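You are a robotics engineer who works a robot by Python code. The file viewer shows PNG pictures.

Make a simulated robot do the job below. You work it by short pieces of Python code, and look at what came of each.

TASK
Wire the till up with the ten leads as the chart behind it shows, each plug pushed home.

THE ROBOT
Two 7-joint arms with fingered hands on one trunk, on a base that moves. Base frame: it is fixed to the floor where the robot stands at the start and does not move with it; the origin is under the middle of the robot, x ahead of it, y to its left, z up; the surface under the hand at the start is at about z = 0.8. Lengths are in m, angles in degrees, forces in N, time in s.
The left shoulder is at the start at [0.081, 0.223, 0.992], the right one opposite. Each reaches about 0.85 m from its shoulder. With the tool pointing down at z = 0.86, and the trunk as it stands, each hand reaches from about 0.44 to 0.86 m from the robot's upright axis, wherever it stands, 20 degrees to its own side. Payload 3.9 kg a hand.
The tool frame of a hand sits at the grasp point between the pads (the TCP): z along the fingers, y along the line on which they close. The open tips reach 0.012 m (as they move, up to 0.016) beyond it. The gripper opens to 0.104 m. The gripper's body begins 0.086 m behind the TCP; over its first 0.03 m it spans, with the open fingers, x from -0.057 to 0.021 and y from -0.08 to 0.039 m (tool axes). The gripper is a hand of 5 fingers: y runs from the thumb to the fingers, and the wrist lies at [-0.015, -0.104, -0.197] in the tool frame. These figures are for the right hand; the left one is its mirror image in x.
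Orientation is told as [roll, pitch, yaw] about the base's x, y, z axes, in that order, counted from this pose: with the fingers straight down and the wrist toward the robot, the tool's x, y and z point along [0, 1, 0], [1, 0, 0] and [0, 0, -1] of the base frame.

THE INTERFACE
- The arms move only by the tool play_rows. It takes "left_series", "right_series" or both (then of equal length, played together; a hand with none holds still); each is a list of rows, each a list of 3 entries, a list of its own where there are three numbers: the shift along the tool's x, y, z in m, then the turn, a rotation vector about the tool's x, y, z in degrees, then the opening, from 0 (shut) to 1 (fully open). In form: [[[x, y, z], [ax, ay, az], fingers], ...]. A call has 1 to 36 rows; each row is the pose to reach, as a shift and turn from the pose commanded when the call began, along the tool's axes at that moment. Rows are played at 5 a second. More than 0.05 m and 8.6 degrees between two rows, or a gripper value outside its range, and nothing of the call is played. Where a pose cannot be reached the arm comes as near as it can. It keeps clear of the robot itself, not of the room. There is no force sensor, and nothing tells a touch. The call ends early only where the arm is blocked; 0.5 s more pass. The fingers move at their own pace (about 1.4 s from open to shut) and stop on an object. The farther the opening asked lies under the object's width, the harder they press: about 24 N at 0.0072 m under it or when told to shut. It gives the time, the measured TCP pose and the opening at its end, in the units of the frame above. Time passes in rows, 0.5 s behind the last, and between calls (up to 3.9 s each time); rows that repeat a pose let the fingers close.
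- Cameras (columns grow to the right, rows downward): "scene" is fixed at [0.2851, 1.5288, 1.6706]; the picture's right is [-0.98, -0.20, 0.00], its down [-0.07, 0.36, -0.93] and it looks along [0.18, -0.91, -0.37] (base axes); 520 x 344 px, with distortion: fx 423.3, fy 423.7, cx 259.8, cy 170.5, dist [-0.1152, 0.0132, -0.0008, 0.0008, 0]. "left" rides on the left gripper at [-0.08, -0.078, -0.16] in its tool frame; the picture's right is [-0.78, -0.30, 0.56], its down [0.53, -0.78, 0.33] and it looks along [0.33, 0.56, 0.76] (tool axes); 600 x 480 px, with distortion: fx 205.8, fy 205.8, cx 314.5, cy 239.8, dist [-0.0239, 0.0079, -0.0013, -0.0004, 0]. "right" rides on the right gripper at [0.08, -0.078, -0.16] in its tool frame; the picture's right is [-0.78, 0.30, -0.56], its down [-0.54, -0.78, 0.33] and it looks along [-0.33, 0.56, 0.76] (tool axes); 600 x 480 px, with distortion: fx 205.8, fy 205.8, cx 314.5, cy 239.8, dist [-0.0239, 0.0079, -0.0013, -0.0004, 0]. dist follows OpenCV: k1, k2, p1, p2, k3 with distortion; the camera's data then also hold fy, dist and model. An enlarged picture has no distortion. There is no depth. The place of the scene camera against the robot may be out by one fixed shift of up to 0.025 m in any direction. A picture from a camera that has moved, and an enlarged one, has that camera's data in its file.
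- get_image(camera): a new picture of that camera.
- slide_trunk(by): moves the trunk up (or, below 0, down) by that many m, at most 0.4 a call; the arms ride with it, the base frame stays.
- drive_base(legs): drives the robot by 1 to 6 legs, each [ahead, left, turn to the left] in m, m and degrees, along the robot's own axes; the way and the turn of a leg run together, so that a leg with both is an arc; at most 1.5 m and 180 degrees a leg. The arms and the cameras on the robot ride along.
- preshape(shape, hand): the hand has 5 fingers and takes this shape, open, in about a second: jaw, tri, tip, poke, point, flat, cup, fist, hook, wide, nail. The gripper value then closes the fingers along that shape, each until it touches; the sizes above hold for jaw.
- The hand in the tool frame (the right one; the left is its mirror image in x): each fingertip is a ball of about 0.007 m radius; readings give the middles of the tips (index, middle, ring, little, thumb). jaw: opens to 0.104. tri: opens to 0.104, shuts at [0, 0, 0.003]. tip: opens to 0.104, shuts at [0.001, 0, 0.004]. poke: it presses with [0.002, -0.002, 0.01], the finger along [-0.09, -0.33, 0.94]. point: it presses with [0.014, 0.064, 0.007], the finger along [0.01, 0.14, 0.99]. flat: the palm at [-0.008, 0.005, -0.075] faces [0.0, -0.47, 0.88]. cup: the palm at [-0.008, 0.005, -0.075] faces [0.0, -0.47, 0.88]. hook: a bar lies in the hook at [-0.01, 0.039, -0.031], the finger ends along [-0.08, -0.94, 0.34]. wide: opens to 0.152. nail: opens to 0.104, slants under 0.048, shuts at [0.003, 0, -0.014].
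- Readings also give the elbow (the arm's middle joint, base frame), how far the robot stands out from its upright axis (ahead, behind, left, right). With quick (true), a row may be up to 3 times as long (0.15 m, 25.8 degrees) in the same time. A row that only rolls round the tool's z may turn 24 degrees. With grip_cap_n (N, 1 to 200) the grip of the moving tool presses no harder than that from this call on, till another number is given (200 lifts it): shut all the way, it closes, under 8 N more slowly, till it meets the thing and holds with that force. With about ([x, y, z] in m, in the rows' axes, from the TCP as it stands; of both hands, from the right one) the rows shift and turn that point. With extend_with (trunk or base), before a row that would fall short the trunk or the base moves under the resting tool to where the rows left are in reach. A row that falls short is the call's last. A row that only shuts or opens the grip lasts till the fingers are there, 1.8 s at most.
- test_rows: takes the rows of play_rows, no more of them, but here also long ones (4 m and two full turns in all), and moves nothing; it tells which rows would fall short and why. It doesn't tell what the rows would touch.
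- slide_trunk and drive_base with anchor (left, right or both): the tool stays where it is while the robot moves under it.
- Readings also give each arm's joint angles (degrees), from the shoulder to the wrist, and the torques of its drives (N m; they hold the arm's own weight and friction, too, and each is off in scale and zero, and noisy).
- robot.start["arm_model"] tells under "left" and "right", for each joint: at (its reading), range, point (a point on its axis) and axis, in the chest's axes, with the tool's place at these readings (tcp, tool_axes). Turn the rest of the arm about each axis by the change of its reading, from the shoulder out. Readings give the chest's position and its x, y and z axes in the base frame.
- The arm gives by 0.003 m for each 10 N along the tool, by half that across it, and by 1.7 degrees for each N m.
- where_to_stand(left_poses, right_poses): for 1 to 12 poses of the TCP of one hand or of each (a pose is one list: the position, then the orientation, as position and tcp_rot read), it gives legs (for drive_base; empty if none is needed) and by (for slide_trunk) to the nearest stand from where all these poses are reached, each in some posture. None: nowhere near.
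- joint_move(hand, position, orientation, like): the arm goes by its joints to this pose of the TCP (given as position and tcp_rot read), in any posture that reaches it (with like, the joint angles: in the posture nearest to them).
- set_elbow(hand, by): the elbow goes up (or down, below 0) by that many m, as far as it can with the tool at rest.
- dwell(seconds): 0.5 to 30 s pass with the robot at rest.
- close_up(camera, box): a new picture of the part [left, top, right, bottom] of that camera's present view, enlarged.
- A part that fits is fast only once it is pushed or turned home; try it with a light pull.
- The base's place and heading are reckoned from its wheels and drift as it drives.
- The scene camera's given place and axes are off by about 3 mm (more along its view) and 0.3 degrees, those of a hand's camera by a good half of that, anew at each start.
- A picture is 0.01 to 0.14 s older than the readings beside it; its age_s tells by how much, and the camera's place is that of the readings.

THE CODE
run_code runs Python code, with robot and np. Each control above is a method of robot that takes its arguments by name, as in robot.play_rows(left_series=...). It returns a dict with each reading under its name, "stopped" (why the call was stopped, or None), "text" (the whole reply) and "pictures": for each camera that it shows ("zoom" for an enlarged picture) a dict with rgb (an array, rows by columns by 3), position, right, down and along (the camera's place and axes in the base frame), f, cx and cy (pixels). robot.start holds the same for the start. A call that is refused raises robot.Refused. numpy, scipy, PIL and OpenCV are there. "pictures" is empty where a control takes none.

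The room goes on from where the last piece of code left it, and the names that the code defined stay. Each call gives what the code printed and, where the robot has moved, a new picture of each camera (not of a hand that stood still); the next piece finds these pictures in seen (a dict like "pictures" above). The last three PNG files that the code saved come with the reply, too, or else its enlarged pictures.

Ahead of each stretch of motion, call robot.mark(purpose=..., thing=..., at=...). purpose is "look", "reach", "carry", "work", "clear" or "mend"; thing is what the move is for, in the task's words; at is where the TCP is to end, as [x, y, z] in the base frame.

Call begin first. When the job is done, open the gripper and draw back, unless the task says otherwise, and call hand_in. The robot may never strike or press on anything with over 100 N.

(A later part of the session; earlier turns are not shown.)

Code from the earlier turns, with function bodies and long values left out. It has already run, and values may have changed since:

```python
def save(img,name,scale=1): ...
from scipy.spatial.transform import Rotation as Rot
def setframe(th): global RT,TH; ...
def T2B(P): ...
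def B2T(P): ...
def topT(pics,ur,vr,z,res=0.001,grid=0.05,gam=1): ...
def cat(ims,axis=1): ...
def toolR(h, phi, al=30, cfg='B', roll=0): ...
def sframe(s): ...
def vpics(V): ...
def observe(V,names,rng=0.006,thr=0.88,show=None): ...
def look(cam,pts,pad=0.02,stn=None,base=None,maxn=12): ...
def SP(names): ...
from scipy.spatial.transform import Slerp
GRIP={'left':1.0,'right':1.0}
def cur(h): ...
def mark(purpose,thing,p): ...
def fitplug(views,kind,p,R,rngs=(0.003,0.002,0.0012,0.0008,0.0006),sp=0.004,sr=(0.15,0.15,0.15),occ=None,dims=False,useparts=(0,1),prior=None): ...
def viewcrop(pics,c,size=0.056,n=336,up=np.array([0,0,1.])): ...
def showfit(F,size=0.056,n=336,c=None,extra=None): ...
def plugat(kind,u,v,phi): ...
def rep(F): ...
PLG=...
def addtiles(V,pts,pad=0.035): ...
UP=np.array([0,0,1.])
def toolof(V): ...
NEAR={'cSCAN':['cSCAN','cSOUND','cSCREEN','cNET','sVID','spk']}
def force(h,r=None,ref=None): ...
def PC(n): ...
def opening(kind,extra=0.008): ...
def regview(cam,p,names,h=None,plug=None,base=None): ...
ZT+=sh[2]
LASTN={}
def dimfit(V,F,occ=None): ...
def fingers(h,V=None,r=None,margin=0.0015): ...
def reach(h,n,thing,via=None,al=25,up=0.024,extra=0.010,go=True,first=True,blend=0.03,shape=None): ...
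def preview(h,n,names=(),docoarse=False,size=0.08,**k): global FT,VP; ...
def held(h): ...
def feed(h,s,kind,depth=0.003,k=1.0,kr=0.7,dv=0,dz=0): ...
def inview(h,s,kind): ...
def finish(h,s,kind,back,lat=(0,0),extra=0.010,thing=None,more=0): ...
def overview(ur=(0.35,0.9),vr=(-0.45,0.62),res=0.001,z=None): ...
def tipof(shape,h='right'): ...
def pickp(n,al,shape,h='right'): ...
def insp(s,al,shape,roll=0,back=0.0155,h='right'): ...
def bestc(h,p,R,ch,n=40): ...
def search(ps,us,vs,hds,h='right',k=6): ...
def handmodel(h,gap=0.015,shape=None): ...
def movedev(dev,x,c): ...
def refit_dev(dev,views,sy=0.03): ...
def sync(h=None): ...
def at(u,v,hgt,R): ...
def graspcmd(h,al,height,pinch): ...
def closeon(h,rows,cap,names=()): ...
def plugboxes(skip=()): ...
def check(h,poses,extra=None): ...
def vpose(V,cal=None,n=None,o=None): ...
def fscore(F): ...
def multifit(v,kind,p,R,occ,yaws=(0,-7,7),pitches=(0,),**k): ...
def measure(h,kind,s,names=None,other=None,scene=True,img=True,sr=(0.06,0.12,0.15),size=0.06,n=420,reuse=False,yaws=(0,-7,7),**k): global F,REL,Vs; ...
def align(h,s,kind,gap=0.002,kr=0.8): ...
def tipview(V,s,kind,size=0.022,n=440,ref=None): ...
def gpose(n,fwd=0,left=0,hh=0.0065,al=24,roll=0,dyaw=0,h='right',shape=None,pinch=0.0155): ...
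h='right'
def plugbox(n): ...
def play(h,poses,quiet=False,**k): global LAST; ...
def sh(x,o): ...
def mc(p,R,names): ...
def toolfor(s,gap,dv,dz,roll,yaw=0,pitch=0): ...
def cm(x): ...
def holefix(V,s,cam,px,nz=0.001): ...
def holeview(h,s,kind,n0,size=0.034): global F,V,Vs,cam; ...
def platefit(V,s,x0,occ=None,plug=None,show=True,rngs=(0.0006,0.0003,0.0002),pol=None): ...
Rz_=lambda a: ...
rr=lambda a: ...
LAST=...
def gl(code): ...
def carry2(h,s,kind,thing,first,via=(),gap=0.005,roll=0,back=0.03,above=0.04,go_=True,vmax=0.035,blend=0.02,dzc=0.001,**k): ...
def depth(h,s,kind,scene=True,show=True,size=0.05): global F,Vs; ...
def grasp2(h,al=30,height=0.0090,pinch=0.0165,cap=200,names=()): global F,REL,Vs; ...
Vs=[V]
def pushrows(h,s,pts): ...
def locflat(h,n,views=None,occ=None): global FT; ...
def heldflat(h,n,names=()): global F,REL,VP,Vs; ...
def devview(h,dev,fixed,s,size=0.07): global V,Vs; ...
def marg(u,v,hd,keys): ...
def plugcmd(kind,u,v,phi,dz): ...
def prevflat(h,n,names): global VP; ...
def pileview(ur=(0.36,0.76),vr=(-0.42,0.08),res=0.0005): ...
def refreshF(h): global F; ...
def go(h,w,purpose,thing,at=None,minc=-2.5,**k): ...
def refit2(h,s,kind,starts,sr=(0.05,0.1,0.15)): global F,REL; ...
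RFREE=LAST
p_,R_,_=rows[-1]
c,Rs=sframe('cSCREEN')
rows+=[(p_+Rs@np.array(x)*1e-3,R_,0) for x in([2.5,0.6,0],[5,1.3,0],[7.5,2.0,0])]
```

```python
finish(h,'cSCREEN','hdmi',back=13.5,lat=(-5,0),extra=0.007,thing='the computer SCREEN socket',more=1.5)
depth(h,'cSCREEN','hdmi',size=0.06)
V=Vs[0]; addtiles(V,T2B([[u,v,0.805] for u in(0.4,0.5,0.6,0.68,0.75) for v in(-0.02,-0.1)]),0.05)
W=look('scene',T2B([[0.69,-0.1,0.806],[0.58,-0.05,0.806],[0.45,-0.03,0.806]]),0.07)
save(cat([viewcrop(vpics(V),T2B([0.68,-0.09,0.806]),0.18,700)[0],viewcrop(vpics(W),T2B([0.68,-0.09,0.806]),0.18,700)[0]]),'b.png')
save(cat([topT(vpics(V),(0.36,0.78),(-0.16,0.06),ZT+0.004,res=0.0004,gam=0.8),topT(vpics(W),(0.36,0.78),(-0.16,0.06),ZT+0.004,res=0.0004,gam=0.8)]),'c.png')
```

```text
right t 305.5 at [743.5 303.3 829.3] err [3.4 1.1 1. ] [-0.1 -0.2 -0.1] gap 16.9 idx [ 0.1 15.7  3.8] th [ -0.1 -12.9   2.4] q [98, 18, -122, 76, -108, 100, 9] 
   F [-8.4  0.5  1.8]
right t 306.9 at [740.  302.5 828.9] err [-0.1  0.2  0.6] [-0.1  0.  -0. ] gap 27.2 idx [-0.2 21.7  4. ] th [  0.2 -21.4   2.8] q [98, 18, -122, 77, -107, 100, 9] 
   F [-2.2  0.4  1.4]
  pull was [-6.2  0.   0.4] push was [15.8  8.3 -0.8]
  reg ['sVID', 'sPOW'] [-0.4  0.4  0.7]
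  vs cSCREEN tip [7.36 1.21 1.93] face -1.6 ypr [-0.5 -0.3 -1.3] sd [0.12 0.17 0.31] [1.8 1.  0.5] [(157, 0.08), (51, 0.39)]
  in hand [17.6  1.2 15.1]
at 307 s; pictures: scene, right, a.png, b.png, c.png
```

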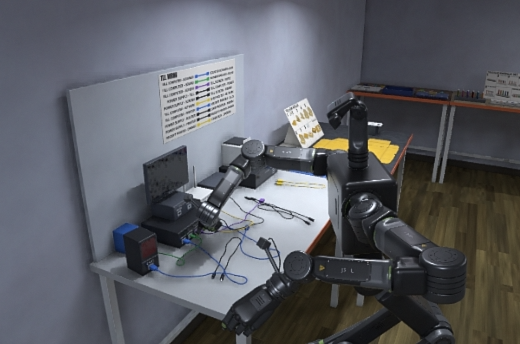

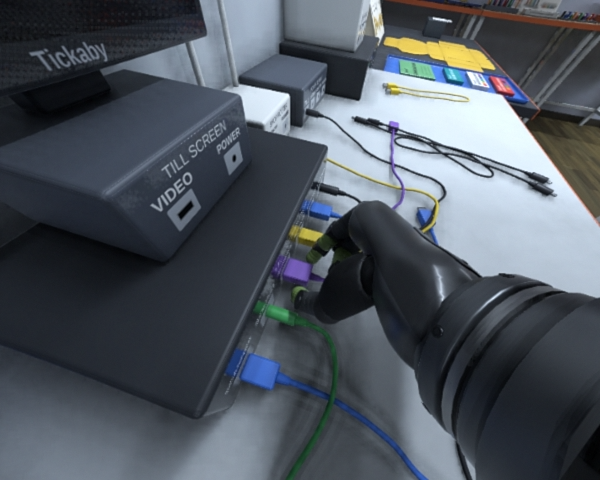

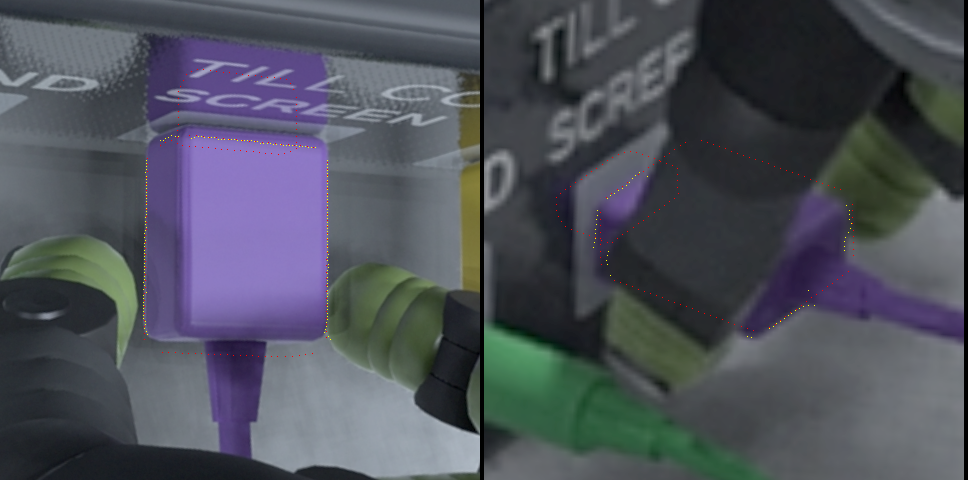

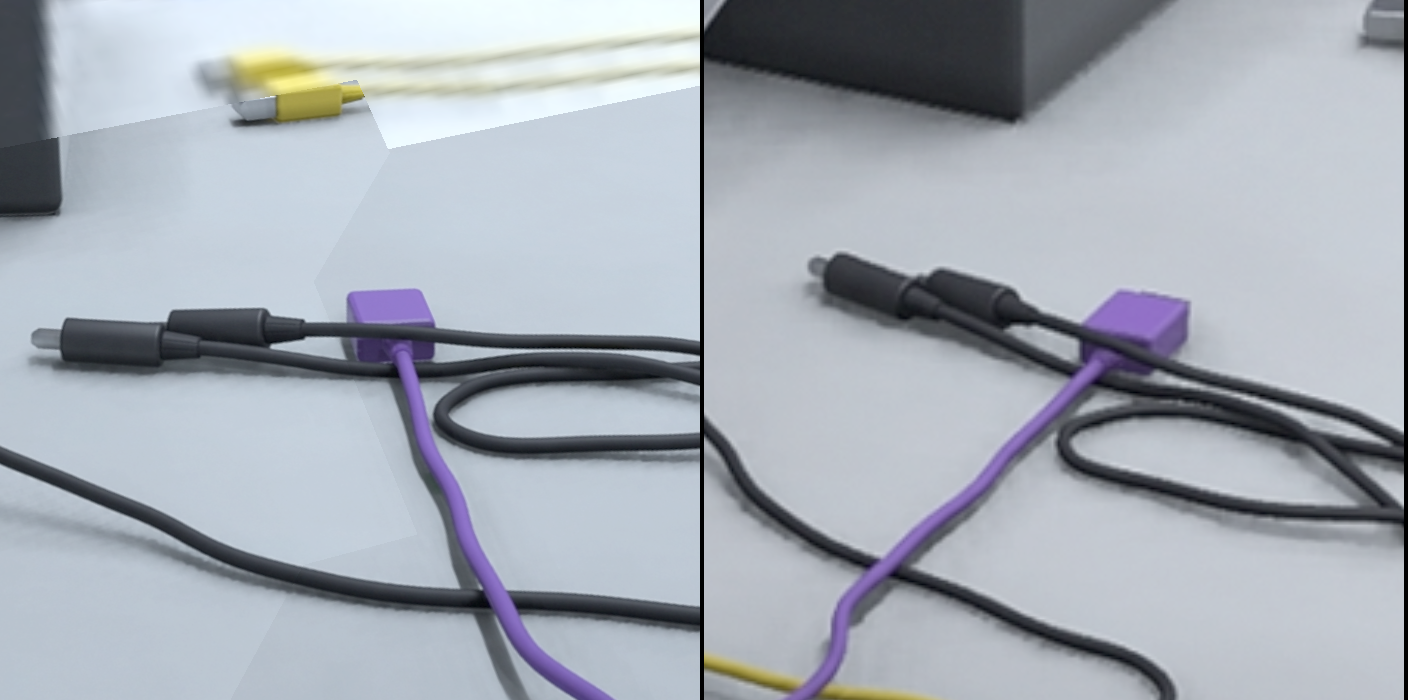

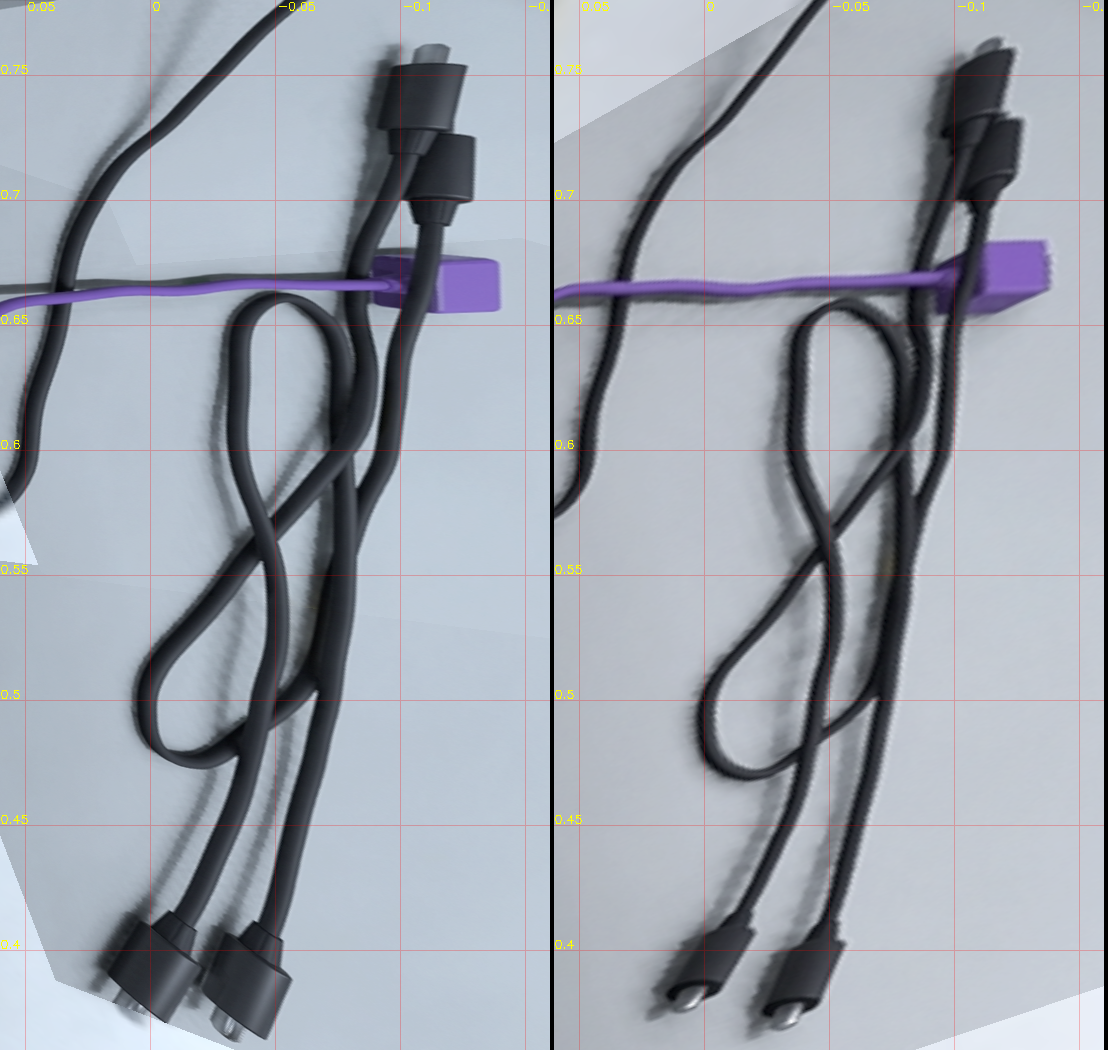

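```python
PLG['K4b']=('bar',0.7135,-0.108,-4); PLG['K4a']=('bar',0.741,-0.102,-8); PLG['Pb']=('hdmi',0.667,-0.112,-88)
def hpose(u,v,hh,yaw,al=20,roll=0,shape=None):
    gR=toolR(h,yaw,al,'B',roll); return T2B([u,v,ZT+hh])-gR@tipof(shape or LAST[h+'_shape'],h),gR
cp,cR=cur(h); g=0.016/0.104; p1,R1=hpose(0.69,-0.104,0.045,-6,22); sl=Slerp([0,1],Rot.from_matrix([cR,R1]))
w=[(cp-cR[:,2]*0.012+UP*0.025,cR,GRIP[h]),(T2B([0.69,0.2,0.885]),sl(0.3).as_matrix(),g),(T2B([0.69,-0.06,0.875]),sl(0.9).as_matrix(),g),(p1,R1,g)]
r=go(h,w,'mend','black lead lying across the purple plug',at=hpose(0.69,-0.104,0.012,-6,22)[0],blend=0.03)
```

```text
15 rows; min clear ((29.7, 'comp', 'thumb'), 2) end (37.9, 'table', 'thumb') | every row is in reach
right t 311.0 at [ 688.8 -104.1  848.9] err [ 0.3 -0.3  1.3] [-0.3 -0.1 -0.2] gap 12.5 idx [ 0.3 13.7  4.3] th [  0.1 -14.7   3. ] q [114, 90, -129, 113, -133, 97, -21] 
   F [-3.5  2.2  1.4]
at 311 s; pictures: scene, right
```

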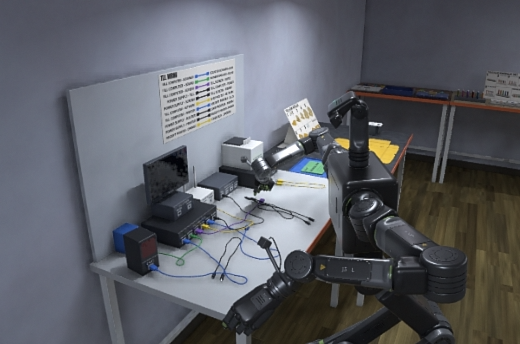

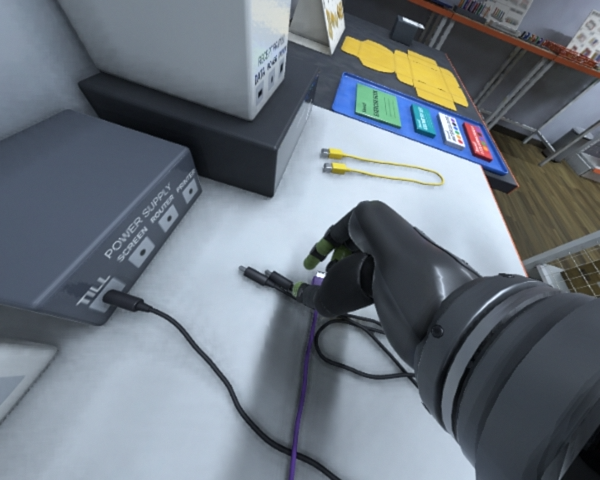

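```python
LASTN.pop(h,None); VP,_=regview(h,PC('K4b'),['pSCREEN','pROUTER','pPRN','prDATA','prPOW']); addtiles(VP,np.array([PC('K4b'),PC('K4a'),PC('Pb')]),0.03); print(list(VP['obs']),(B2T(VP['n'][:3])*1000).round(1))
W=look('scene',PC('K4b'),0.07); oc=fingers(h,VP); GG={}
for n in('K4a','K4b','Pb'):
    kind,u,v,phi=PLG[n]; p_,R_=plugat(kind,u,v,phi)
    G=fitplug([vpics(VP),vpics(W)],kind,p_,R_,sp=np.array([0.004,0.004,0.002]),sr=(0.05,0.15,0.15),occ=oc,rngs=(0.003,0.002,0.0012,0.0008,0.0006)); rep(G); GG[n]=G
save(cat([showfit(GG[n],0.07,380) for n in GG],0),'a.png'); save(viewcrop(vpics(VP),PC('K4b')-RT[:,0]*0.01,0.13,700,up=RT[:,0])[0],'b.png')
```

```text
['pSCREEN', 'pROUTER', 'pPRN', 'prDATA', 'prPOW'] [0.1 0.3 1.8]
bar [ 753.3 -106.2  804.5] ypr [-6.4  0.7 -0. ] sd [0.06 0.08 0.15] [0.6 0.5 0.3] [(199, 0.25), (113, 0.51)] [25.6 11.9 11.9  9.5  5.4  5.4]
bar [ 724.8 -111.8  804.1] ypr [-19.4   6.5  -0.9] sd [0.04 0.05 0.11] [0.6 0.4 0.2] [(215, 0.05), (109, 0.16)] [25.6 11.9 11.9  9.5  5.4  5.4]
hdmi [ 667.7 -123.3  803.5] ypr [-87.7   5.8   2.2] sd [0.06 0.07 0.15] [0.8 0.4 0.4] [(87, 0.07), (104, 0.42)] [25.6 20.4 11.6  9.  14.3  4.2]
at 311 s; pictures: a.png, b.png
```

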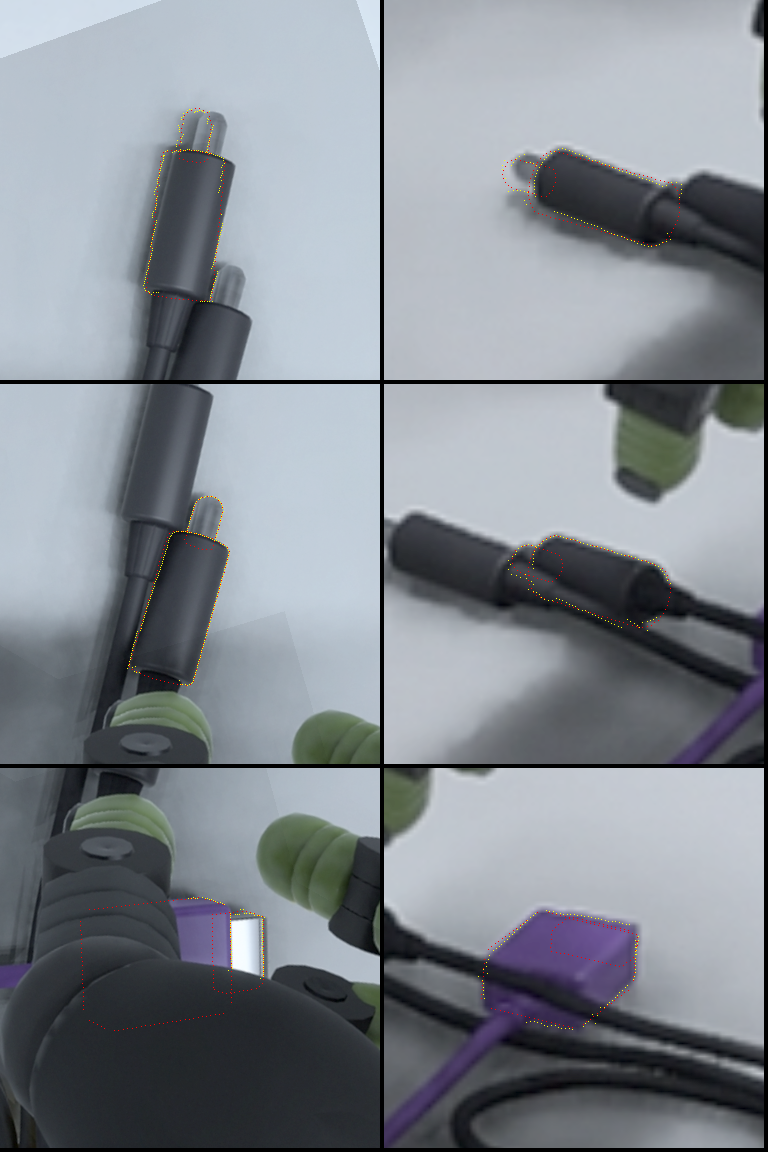

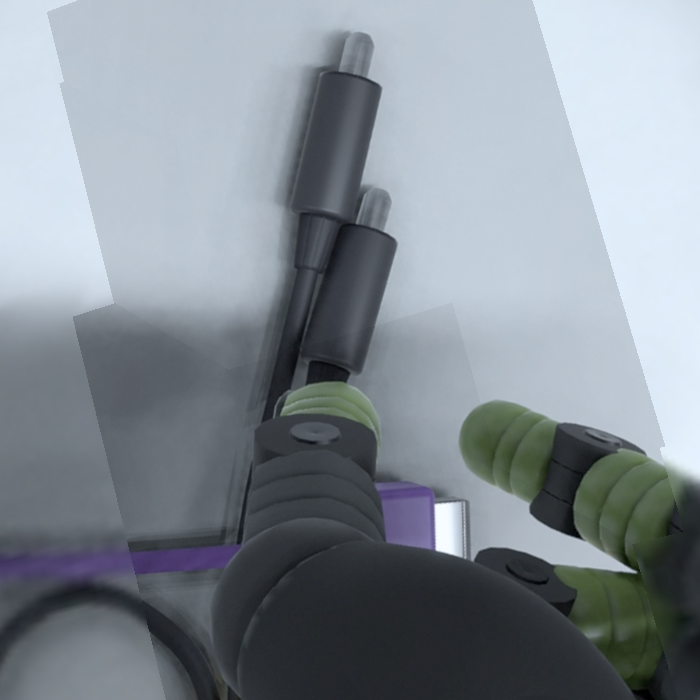

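```python
G=GG['K4b']; tgt=G['p']-G['R'][:,0]*0.0375; print(B2T(tgt)); tp,tR=toolof(VP); cp,cR=cur(h); ft=np.array(LAST[h+'_fingertips'])[[0,4]]; mid=ft.mean(0); mid[1]=-0.0005
gR=toolR(h,-15,20,'B',10); tgt[2]=ZT+0.0112; gp_=tgt-gR@mid; D=gR@tR.T; tg=gp_+D@(cp-tp); R_=D@cR; print(B2T(tg-cp)*1000)
ref=LAST; r=go(h,[(tg+UP*0.014,R_),(tg,R_)],'mend','black lead lying across the purple plug',vmax=0.012,wmax=6,acc=1.5,blend=0.006)
if r is True: play(h,[(tg,R_,0.0)],grip_cap_n=6); print(force(h,LAST,ref)[0])
```

```text
[ 0.6896406  -0.09937617  0.80834938]
[ -0.31260263   4.39334804 -35.10992626]
5 rows; min clear ((0.6, 'table', 'index'), 4) end (0.6, 'table', 'index') | every row is in reach
right t 312.4 at [ 688.4 -101.5  814.4] err [ 0.2 -2.1  1.9] [-0.1 -0.1  0.2] gap 13.4 idx [ 1.  13.1  4.7] th [  0.1 -14.7   3. ] q [112, 90, -129, 108, -124, 88, -14] 
   F [-2.2  2.5 -2.4]
right t 313.8 at [688.5 -98.6 813.1] err [0.3 0.8 0.6] [ 0.  -0.1  0.3] gap 0.0 idx [1.3 6.5 5. ] th [ 1.1 -9.7  5.2] q [112, 90, -129, 108, -124, 88, -14] 
   F [-3.3  2.  -0. ]
[-0.   0.  -1.6]
at 314 s; pictures: scene, right
```

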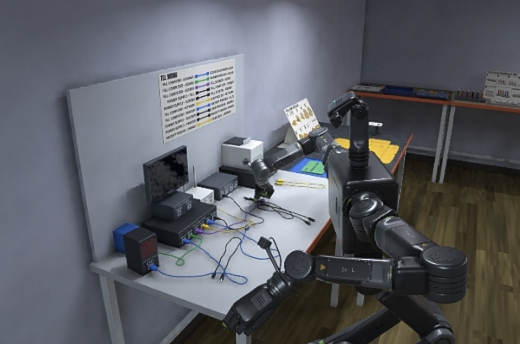

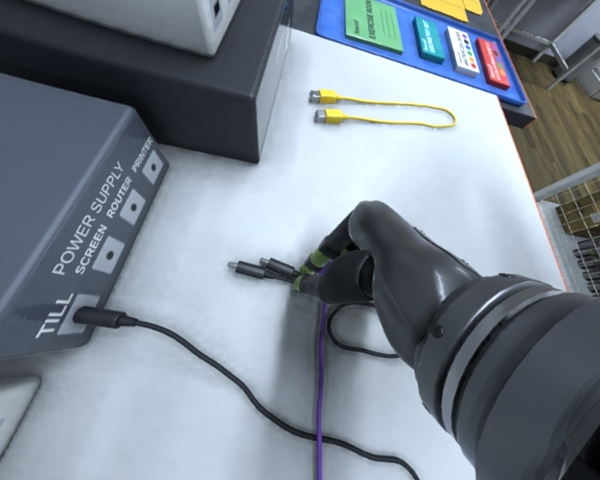

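```python
V,_=regview(h,tgt,[]); addtiles(V,np.array([tgt+RT[:,0]*0.02]),0.03); W=look('scene',tgt,0.05)
save(cat([viewcrop(vpics(V),tgt,0.08,560,up=RT[:,0])[0],viewcrop(vpics(W),tgt,0.09,560)[0]]),'a.png')
```

```text
at 314 s; pictures: a.png
```

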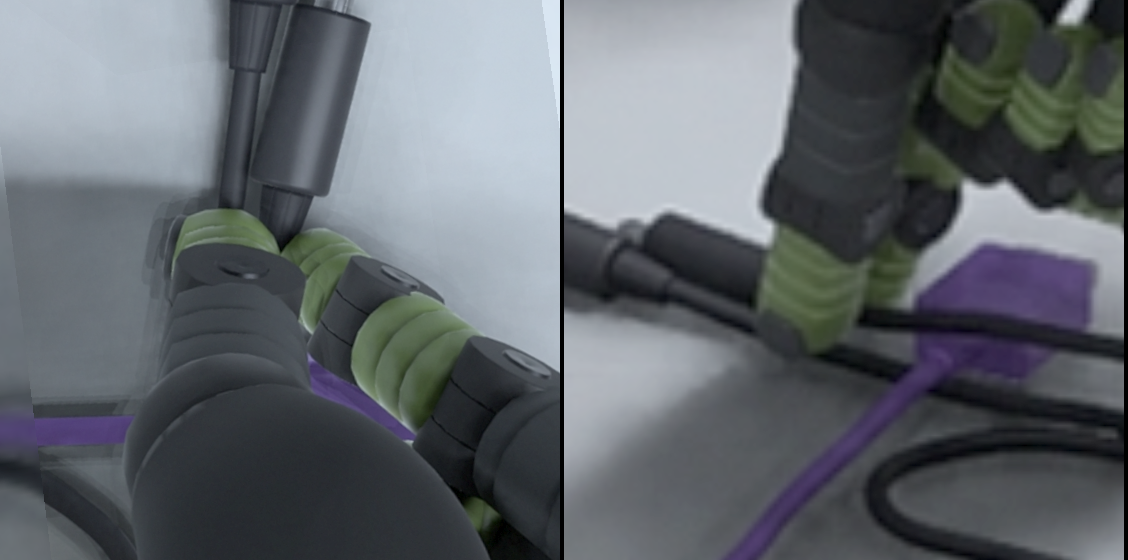

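```python
cp,cR=cur(h); r=go(h,[(cp+UP*0.02,cR)],'mend','black lead lying across the purple plug',vmax=0.008,acc=1.5)
V,_=regview(h,tgt+UP*0.01,[]); addtiles(V,np.array([tgt+RT[:,0]*0.02]),0.03); W=look('scene',tgt,0.05)
save(cat([viewcrop(vpics(V),tgt+UP*0.012,0.1,560,up=RT[:,0])[0],viewcrop(vpics(W),tgt+UP*0.008,0.11,560)[0]]),'a.png')
```

```text
4 rows; min clear ((18.5, 'table', 'index'), 2) end (20.9, 'table', 'index') | every row is in reach
right t 315.1 at [689.2 -99.1 832.8] err [1.  0.3 0.3] [ 0.  -0.1  0.3] gap 0.0 idx [1.8 6.3 4.4] th [-0.6 -7.9  5. ] q [113, 91, -127, 109, -124, 91, -17] 
   F [-3.2  1.9  2.8]
at 315 s; pictures: scene, right, a.png
```

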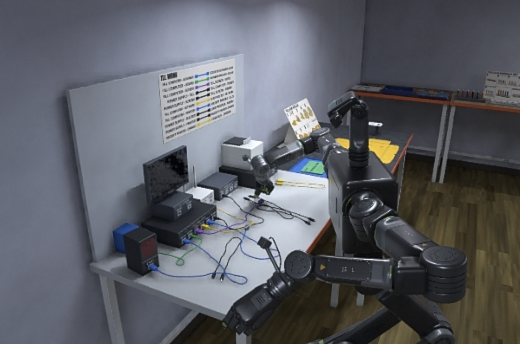

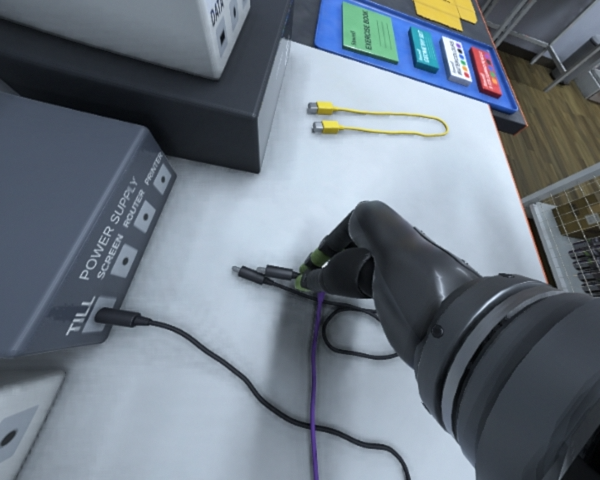

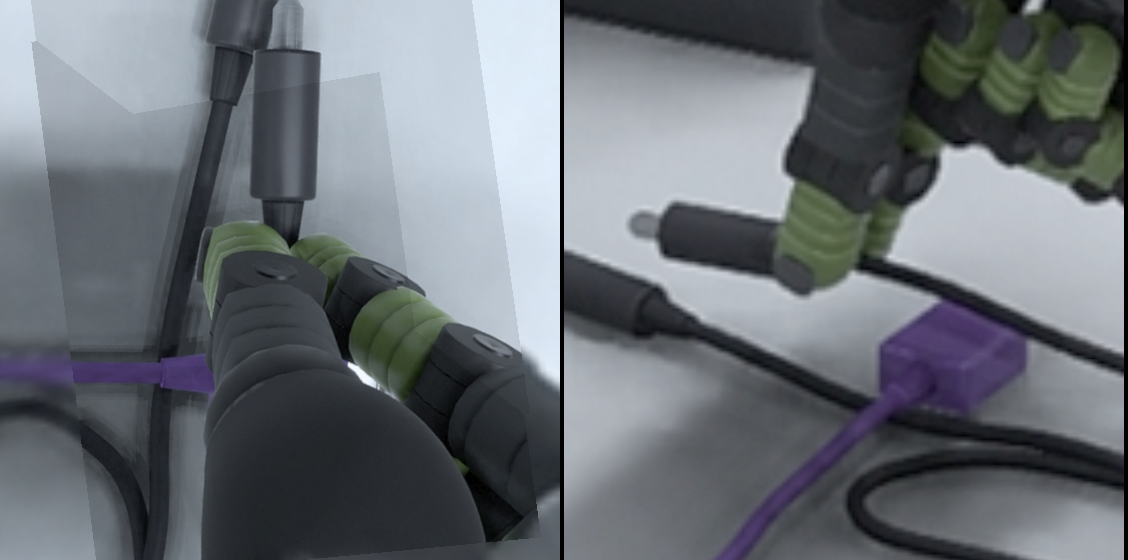

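```python
w=[hpose(0.685,-0.135,0.038,-25,20,7),hpose(0.657,-0.198,0.028,-50,20,2),hpose(0.655,-0.2,0.0115,-52,20,0)]
r=go(h,w,'mend','black lead laid clear of the purple plug',blend=0.015,vmax=0.022,acc=3)
if r is True:
    cp,cR=cur(h); g=opening('hdmi',0.008); play(h,[(cp,cR,0.018/0.104)])
    PLG['Pb']=('hdmi',0.6672,-0.1105,-88); pg,Rg=gpose('Pb',0,0,0.034,al=33,pinch=0.017)
    r=go(h,[(cp+UP*0.03-cR[:,2]*0.005,cR,g),(pg+UP*0.008,Rg,g),(pg,Rg,g)],'reach','free plug of the purple lead',at=gpose('Pb',al=33)[0],blend=0.015,vmax=0.025,acc=3)
```

```text
9 rows; min clear ((4.4, 'table', 'thumb'), 8) end (4.4, 'table', 'thumb') | every row is in reach
right t 317.4 at [ 654.7 -199.1  815.8] err [ 0.6 -0.2  1.6] [-0.3 -0.1  0.2] gap 0.0 idx [1.8 6.3 4.4] th [-0.6 -7.9  5. ] q [106, 86, -127, 90, -110, 101, 2] 
   F [-0.5  1.6 -0.2]
right t 318.5 at [ 654.7 -199.2  815.8] err [ 0.6 -0.3  1.6] [-0.2 -0.   0.2] gap 17.8 idx [ 0.3 16.2  3.5] th [  0.7 -16.8   3. ] q [106, 86, -127, 90, -110, 101, 2] 
   F [-1.1  2.2  0.1]
10 rows; min clear ((26.8, 'table', 'thumb'), 9) end (26.8, 'table', 'thumb') | every row is in reach
right t 321.2 at [ 667.4 -104.9  833.9] err [ 0.4 -0.8 -2.4] [-0.1  0.1  0. ] gap 27.0 idx [ 0.4 20.9  3.3] th [  0.3 -22.1   2.6] q [97, 65, -120, 72, -84, 112, 41] 
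   F [-0.1  1.5 -1.1]
at 321 s; pictures: scene, right
```

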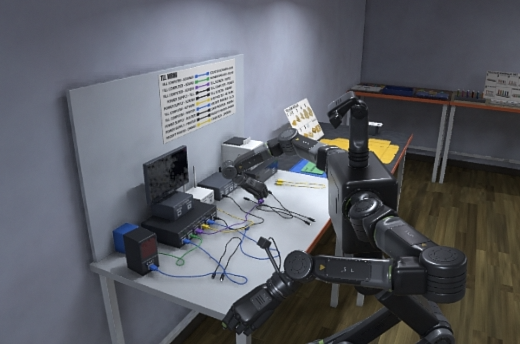

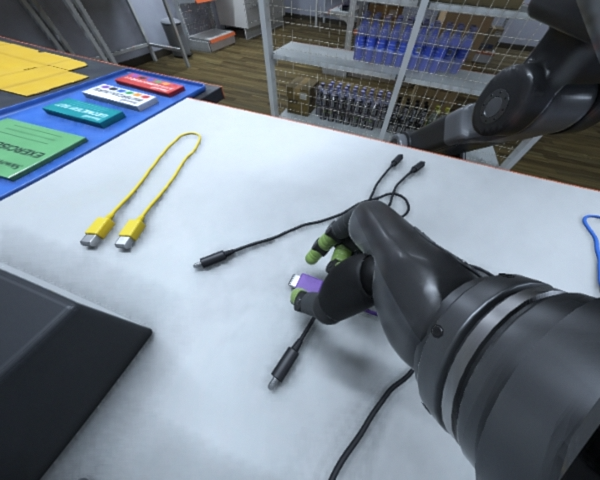

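```python
LASTN.pop(h,None); VP,_=regview(h,PC('Pb'),['pSCREEN','pROUTER','pPRN','prDATA','prPOW']); addtiles(VP,np.array([PC('Pb')]),0.04); print(list(VP['obs']),(B2T(VP['n'][:3])*1000).round(1))
W,im=pileview(ur=(0.5,0.8),vr=(-0.3,0.02),res=0.0004); save(im,'b.png')
kind,u,v,phi=PLG['Pb']; FT=fitplug([vpics(VP),vpics(W)],kind,*plugat(kind,u,v,phi),sp=np.array([0.004,0.004,0.001]),sr=(0.03,0.1,0.15),occ=fingers(h,VP),rngs=(0.003,0.002,0.0012,0.0008,0.0006)); rep(FT)
save(showfit(FT,0.09,500),'a.png')
```

```text
[] [0. 0. 0.]
hdmi [ 664.9 -123.3  807.3] ypr [-91.6  -2.   -0.7] sd [0.15 0.07 0.29] [1.5 0.9 0.4] [(76, 0.04), (37, 0.24)] [25.6 20.4 11.6  9.  14.3  4.2]
at 321 s; pictures: b.png, a.png
```

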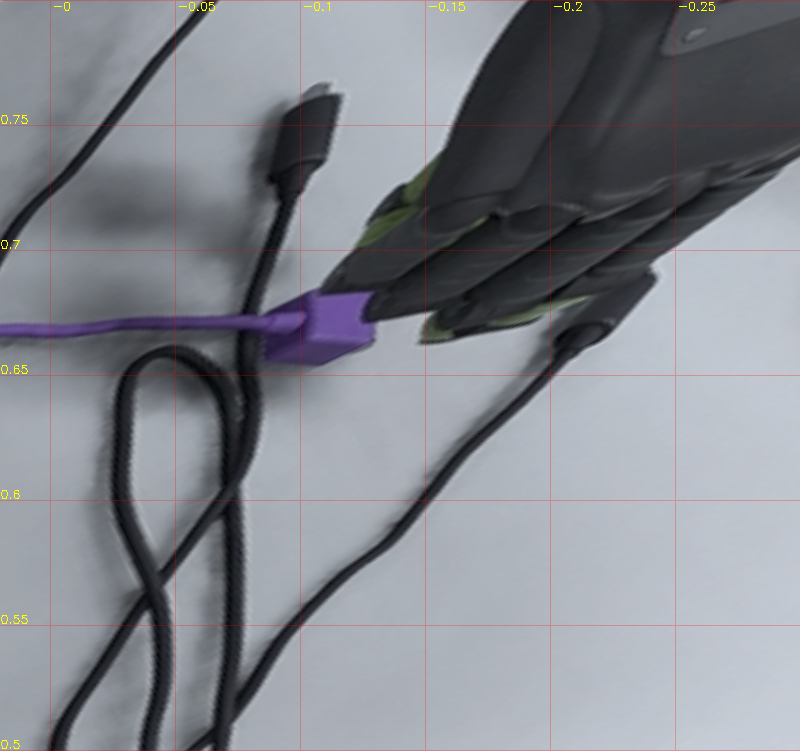

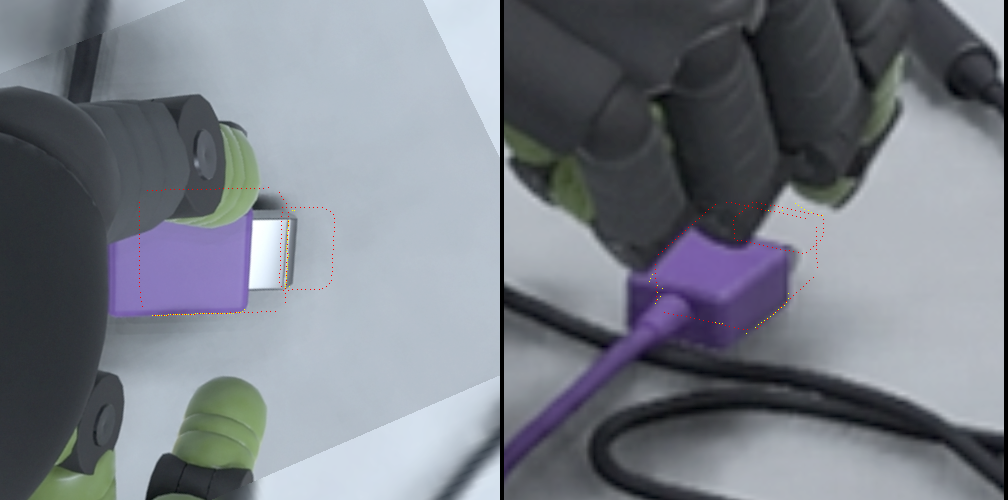

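```python
FT=fitplug([vpics(VP),vpics(W)],kind,FT['p']-FT['R'][:,0]*0.007-UP*0.002,FT['R'],sp=np.array([0.004,0.004,0.001]),sr=(0.03,0.08,0.15),occ=fingers(h,VP),rngs=(0.002,0.0012,0.0008,0.0006)); rep(FT); a0=showfit(FT,0.06,360)
if FT['st'][0][1]<0.08 and FT['st'][0][0]>100:
    im=grasp2(h,al=33,height=0.0098,pinch=0.0185,cap=14); save(cat([a0,im]),'a.png'); print(held(h))
else: save(a0,'a.png')
```

```text
hdmi [ 663.8 -117.   804.2] ypr [-93.1   1.8  -0.1] sd [0.06 0.03 0.12] [0.9 0.3 0.2] [(170, 0.04), (54, 0.2)] [25.6 20.4 11.6  9.  14.3  4.2]
  move [ -1.1   8.1 -24. ]
4 rows; min clear ((2.8, 'table', 'thumb'), 3) end (2.8, 'table', 'thumb') | every row is in reach
right t 324.2 at [666.1 -96.1 812.7] err [ 0.3 -0.1  0.5] [-0.   0.1 -0.1] gap 17.6 idx [-0.5 14.1  3.8] th [  0.3 -15.7   2.6] q [93, 62, -119, 66, -80, 110, 43] 
   F [0.3 1.3 1.2]
  dF [ 0.5 -0.1  2.4]
hdmi [ 664.8 -115.3  805.8] ypr [-93.1   1.2   0.1] sd [0.15 0.03 0.29] [0.5 0.4 0.2] [(168, 0.04)] [25.6 20.4 11.6  9.  14.3  4.2]
  in hand [12.6 -0.6 15.8] tool z 812.2
True
at 324 s; pictures: scene, right, a.png
```

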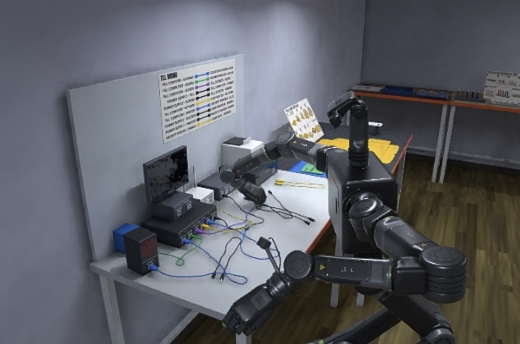

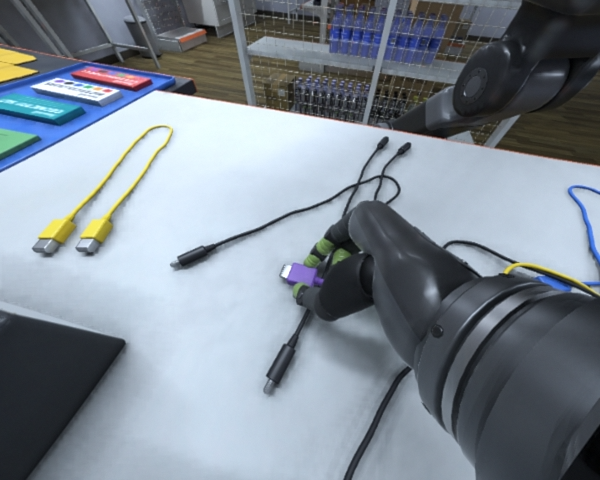

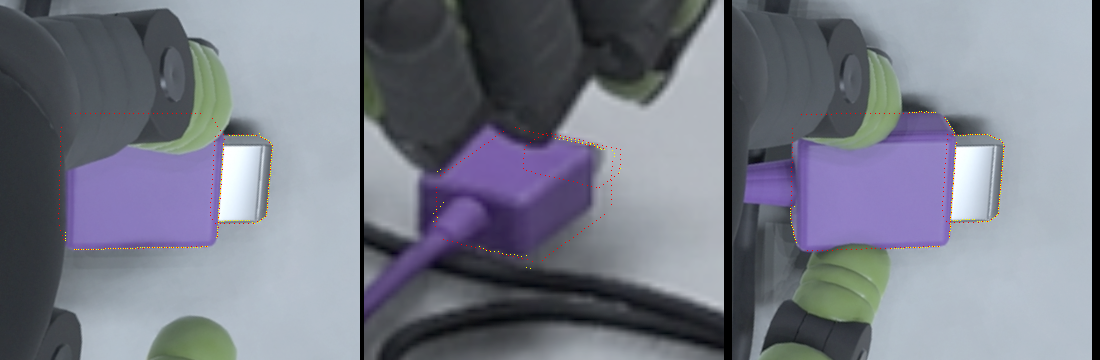

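```python
r=carry2(h,'sVID','hdmi','purple lead to the screen VIDEO socket',[(-0.006,0,0.035)],via=[(0.68,0.06,0.885,0.45),(0.71,0.23,0.92,0.9)],above=0.022,back=0.04,vmax=0.032,blend=0.025); print(r is True)
```

```text
21 rows; min clear ((15.4, 'comp', 'thumb'), 20) end (15.4, 'comp', 'thumb') | every row is in reach
right t 329.6 at [802.2 312.5 901.1] err [2.6 0.9 1.4] [-0.2 -0.3 -0.1] gap 17.6 idx [-0.5 14.1  3.8] th [  0.3 -15.7   2.6] q [105, 16, -125, 68, -106, 96, -1] 
   F [-3.5  0.1  1.6]
True
at 330 s; pictures: scene, right
```

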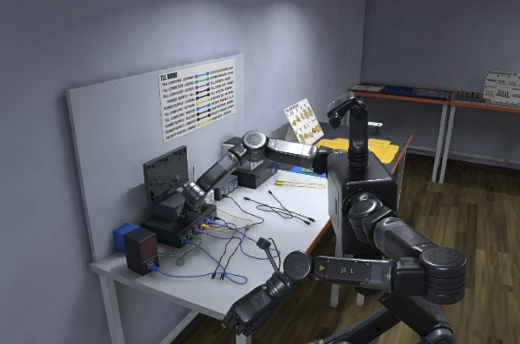

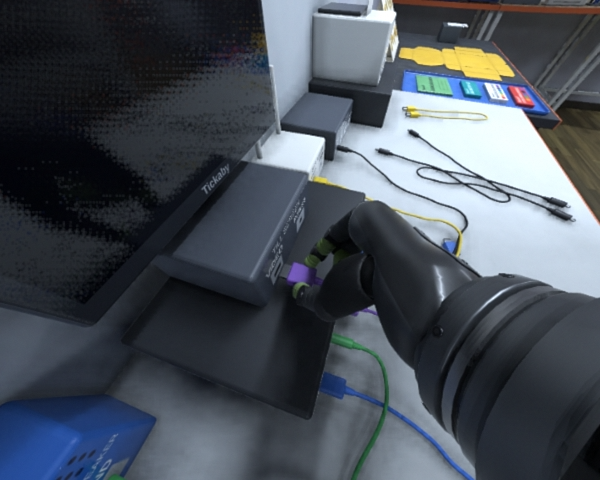

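```python
VO,ov=overview(); save(ov,'b.png')
e=measure(h,'hdmi','sVID',names=['sVID','sPOW'],sr=(0.04,0.12,0.15))
```

```text
own ['sVID', 'sPOW'] [-1.4, 1.7, -0.5] [-0.0, 0.03, 0.04] (128, 0.017)
  vs sVID tip [-4.83  0.58  2.15] face -13.8 ypr [ 1.1 -1.7  2.3] sd [0.05 0.2  0.38] [1.1 0.4 0.3] [(171, 0.04)]
  scene [-0.4, 0.1, -0.0] (54, 0.041)
  vs sVID tip [-4.47 -0.09  0.79] face -13.5 ypr [ 0.7 -1.6  0.4] sd [0.03 0.07 0.12] [0.8 0.3 0.2] [(178, 0.11), (96, 0.18)]
  in hand [12.8 -0.4 15.9] actual-cmd [ 0.5 -0.6 -0.5]
at 330 s; pictures: b.png, a.png
```

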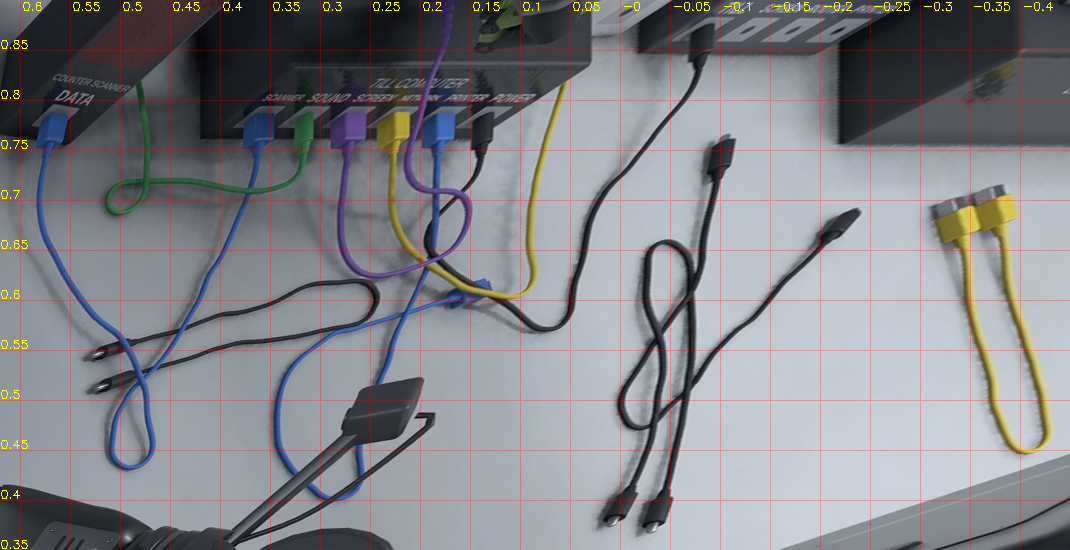

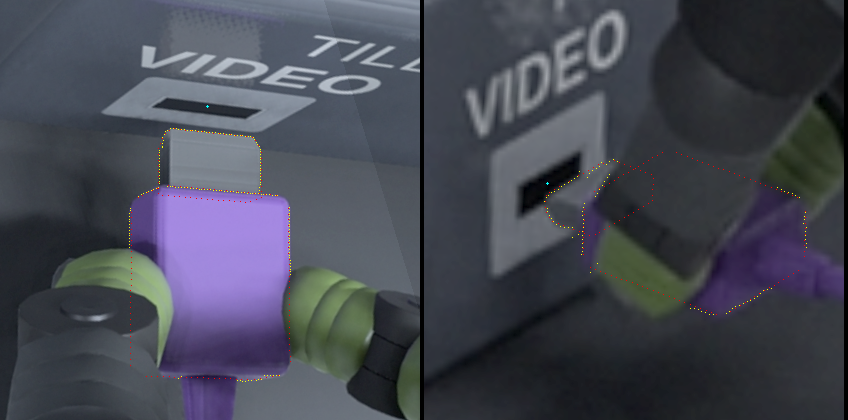

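```python
RFREE=LAST; rows=feed(h,'sVID','hdmi',depth=0.0035,k=1.0,kr=0.6); p_,R_,_=rows[-1]; c,Rs=sframe('sVID')
rows+=[(p_+Rs@np.array(x)*1e-3,R_,0) for x in([2.5,0.9,0],[5,1.9,0],[7.5,2.9,0])]
mark('work','purple plug into the screen VIDEO socket',rows[-1][0]); play(h,rows,grip_cap_n=200); print(force(h,LAST,RFREE)[0])
def scenemove(ss):
    W=look('scene',SP(ss),0.025); o=observe(W,ss,rng=0.012,thr=0.8); print('  scene sees',o); return W
scenemove(['sPOW']); NEAR['sVID']=['sVID','sPOW']; depth(h,'sVID','hdmi',size=0.06)
```

```text
right t 331.6 at [811.8 311.4 900.5] err [-3.3 -3.5  1.1] [-0.2  0.2 -0.3] gap 15.2 idx [-0.4 14.7  3.1] th [ -2.6 -15.2   2.5] q [104, 14, -124, 62, -105, 96, -5] 
   F [ 6.9  4.3 -0.7]
[10.1  4.1 -2.1]
  scene sees {}
  reg ['sPOW'] [-0.2 -0.1  0.1]
  vs sVID tip [4.01 0.52 1.61] face -5.0 ypr [ 4.  -3.  -2.3] sd [0.03 0.12 0.24] [1.1 0.5 0.2] [(105, 0.04), (54, 0.12)]
  in hand [11.5 -0.4 14.5]
at 332 s; pictures: scene, right, a.png
```

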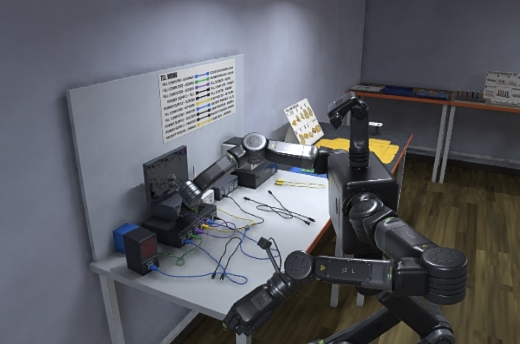

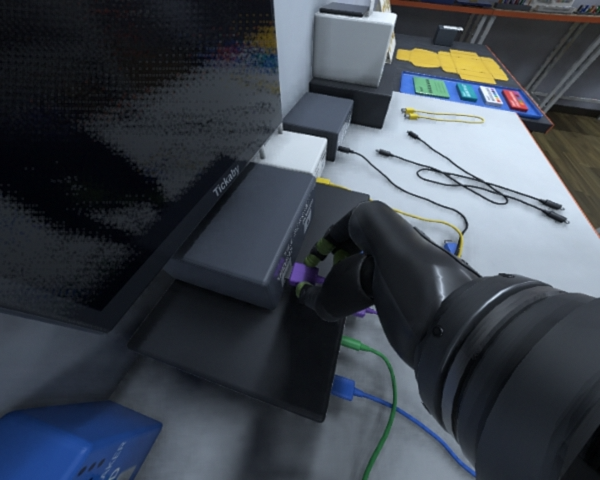

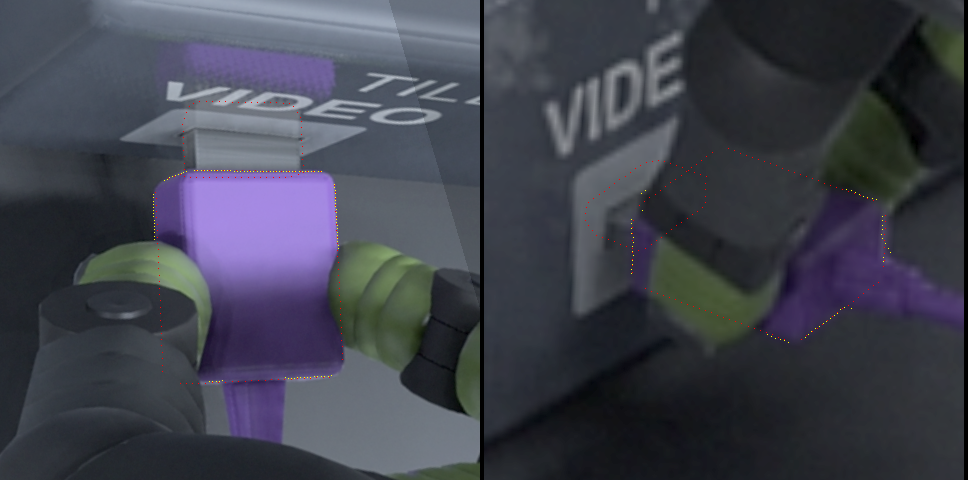

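```python
play(h,pushrows(h,'sVID',[[1,1.8,0.5],[3,2.7,0.7],[5.2,3.2,0.7],[7.4,3.6,0.7],[9.5,3.9,0.7]])); print(force(h,LAST,RFREE)[0]); depth(h,'sVID','hdmi',size=0.06)
```

```text
right t 333.0 at [820.9 318.  901.1] err [-3.7 -0.8  1. ] [-0.2  0.3 -0.2] gap 15.1 idx [-0.4 14.7  3.1] th [ -0.1 -14.4   1.9] q [103, 13, -124, 58, -105, 95, -8] 
   F [ 7.9  3.5 -0.5]
[11.   3.2 -1.8]
  reg [] [-1.8  1.3 -0.5]
  vs sVID tip [ 5.42 -2.06  0.36] face -3.5 ypr [-8.9  1.9 -0.3] sd [0.22 0.7  0.77] [2.  2.  0.9] [(13, 0.03), (13, 0.39)]
  in hand [ 5.2  7.6 11.4]
at 333 s; pictures: scene, right, a.png
```

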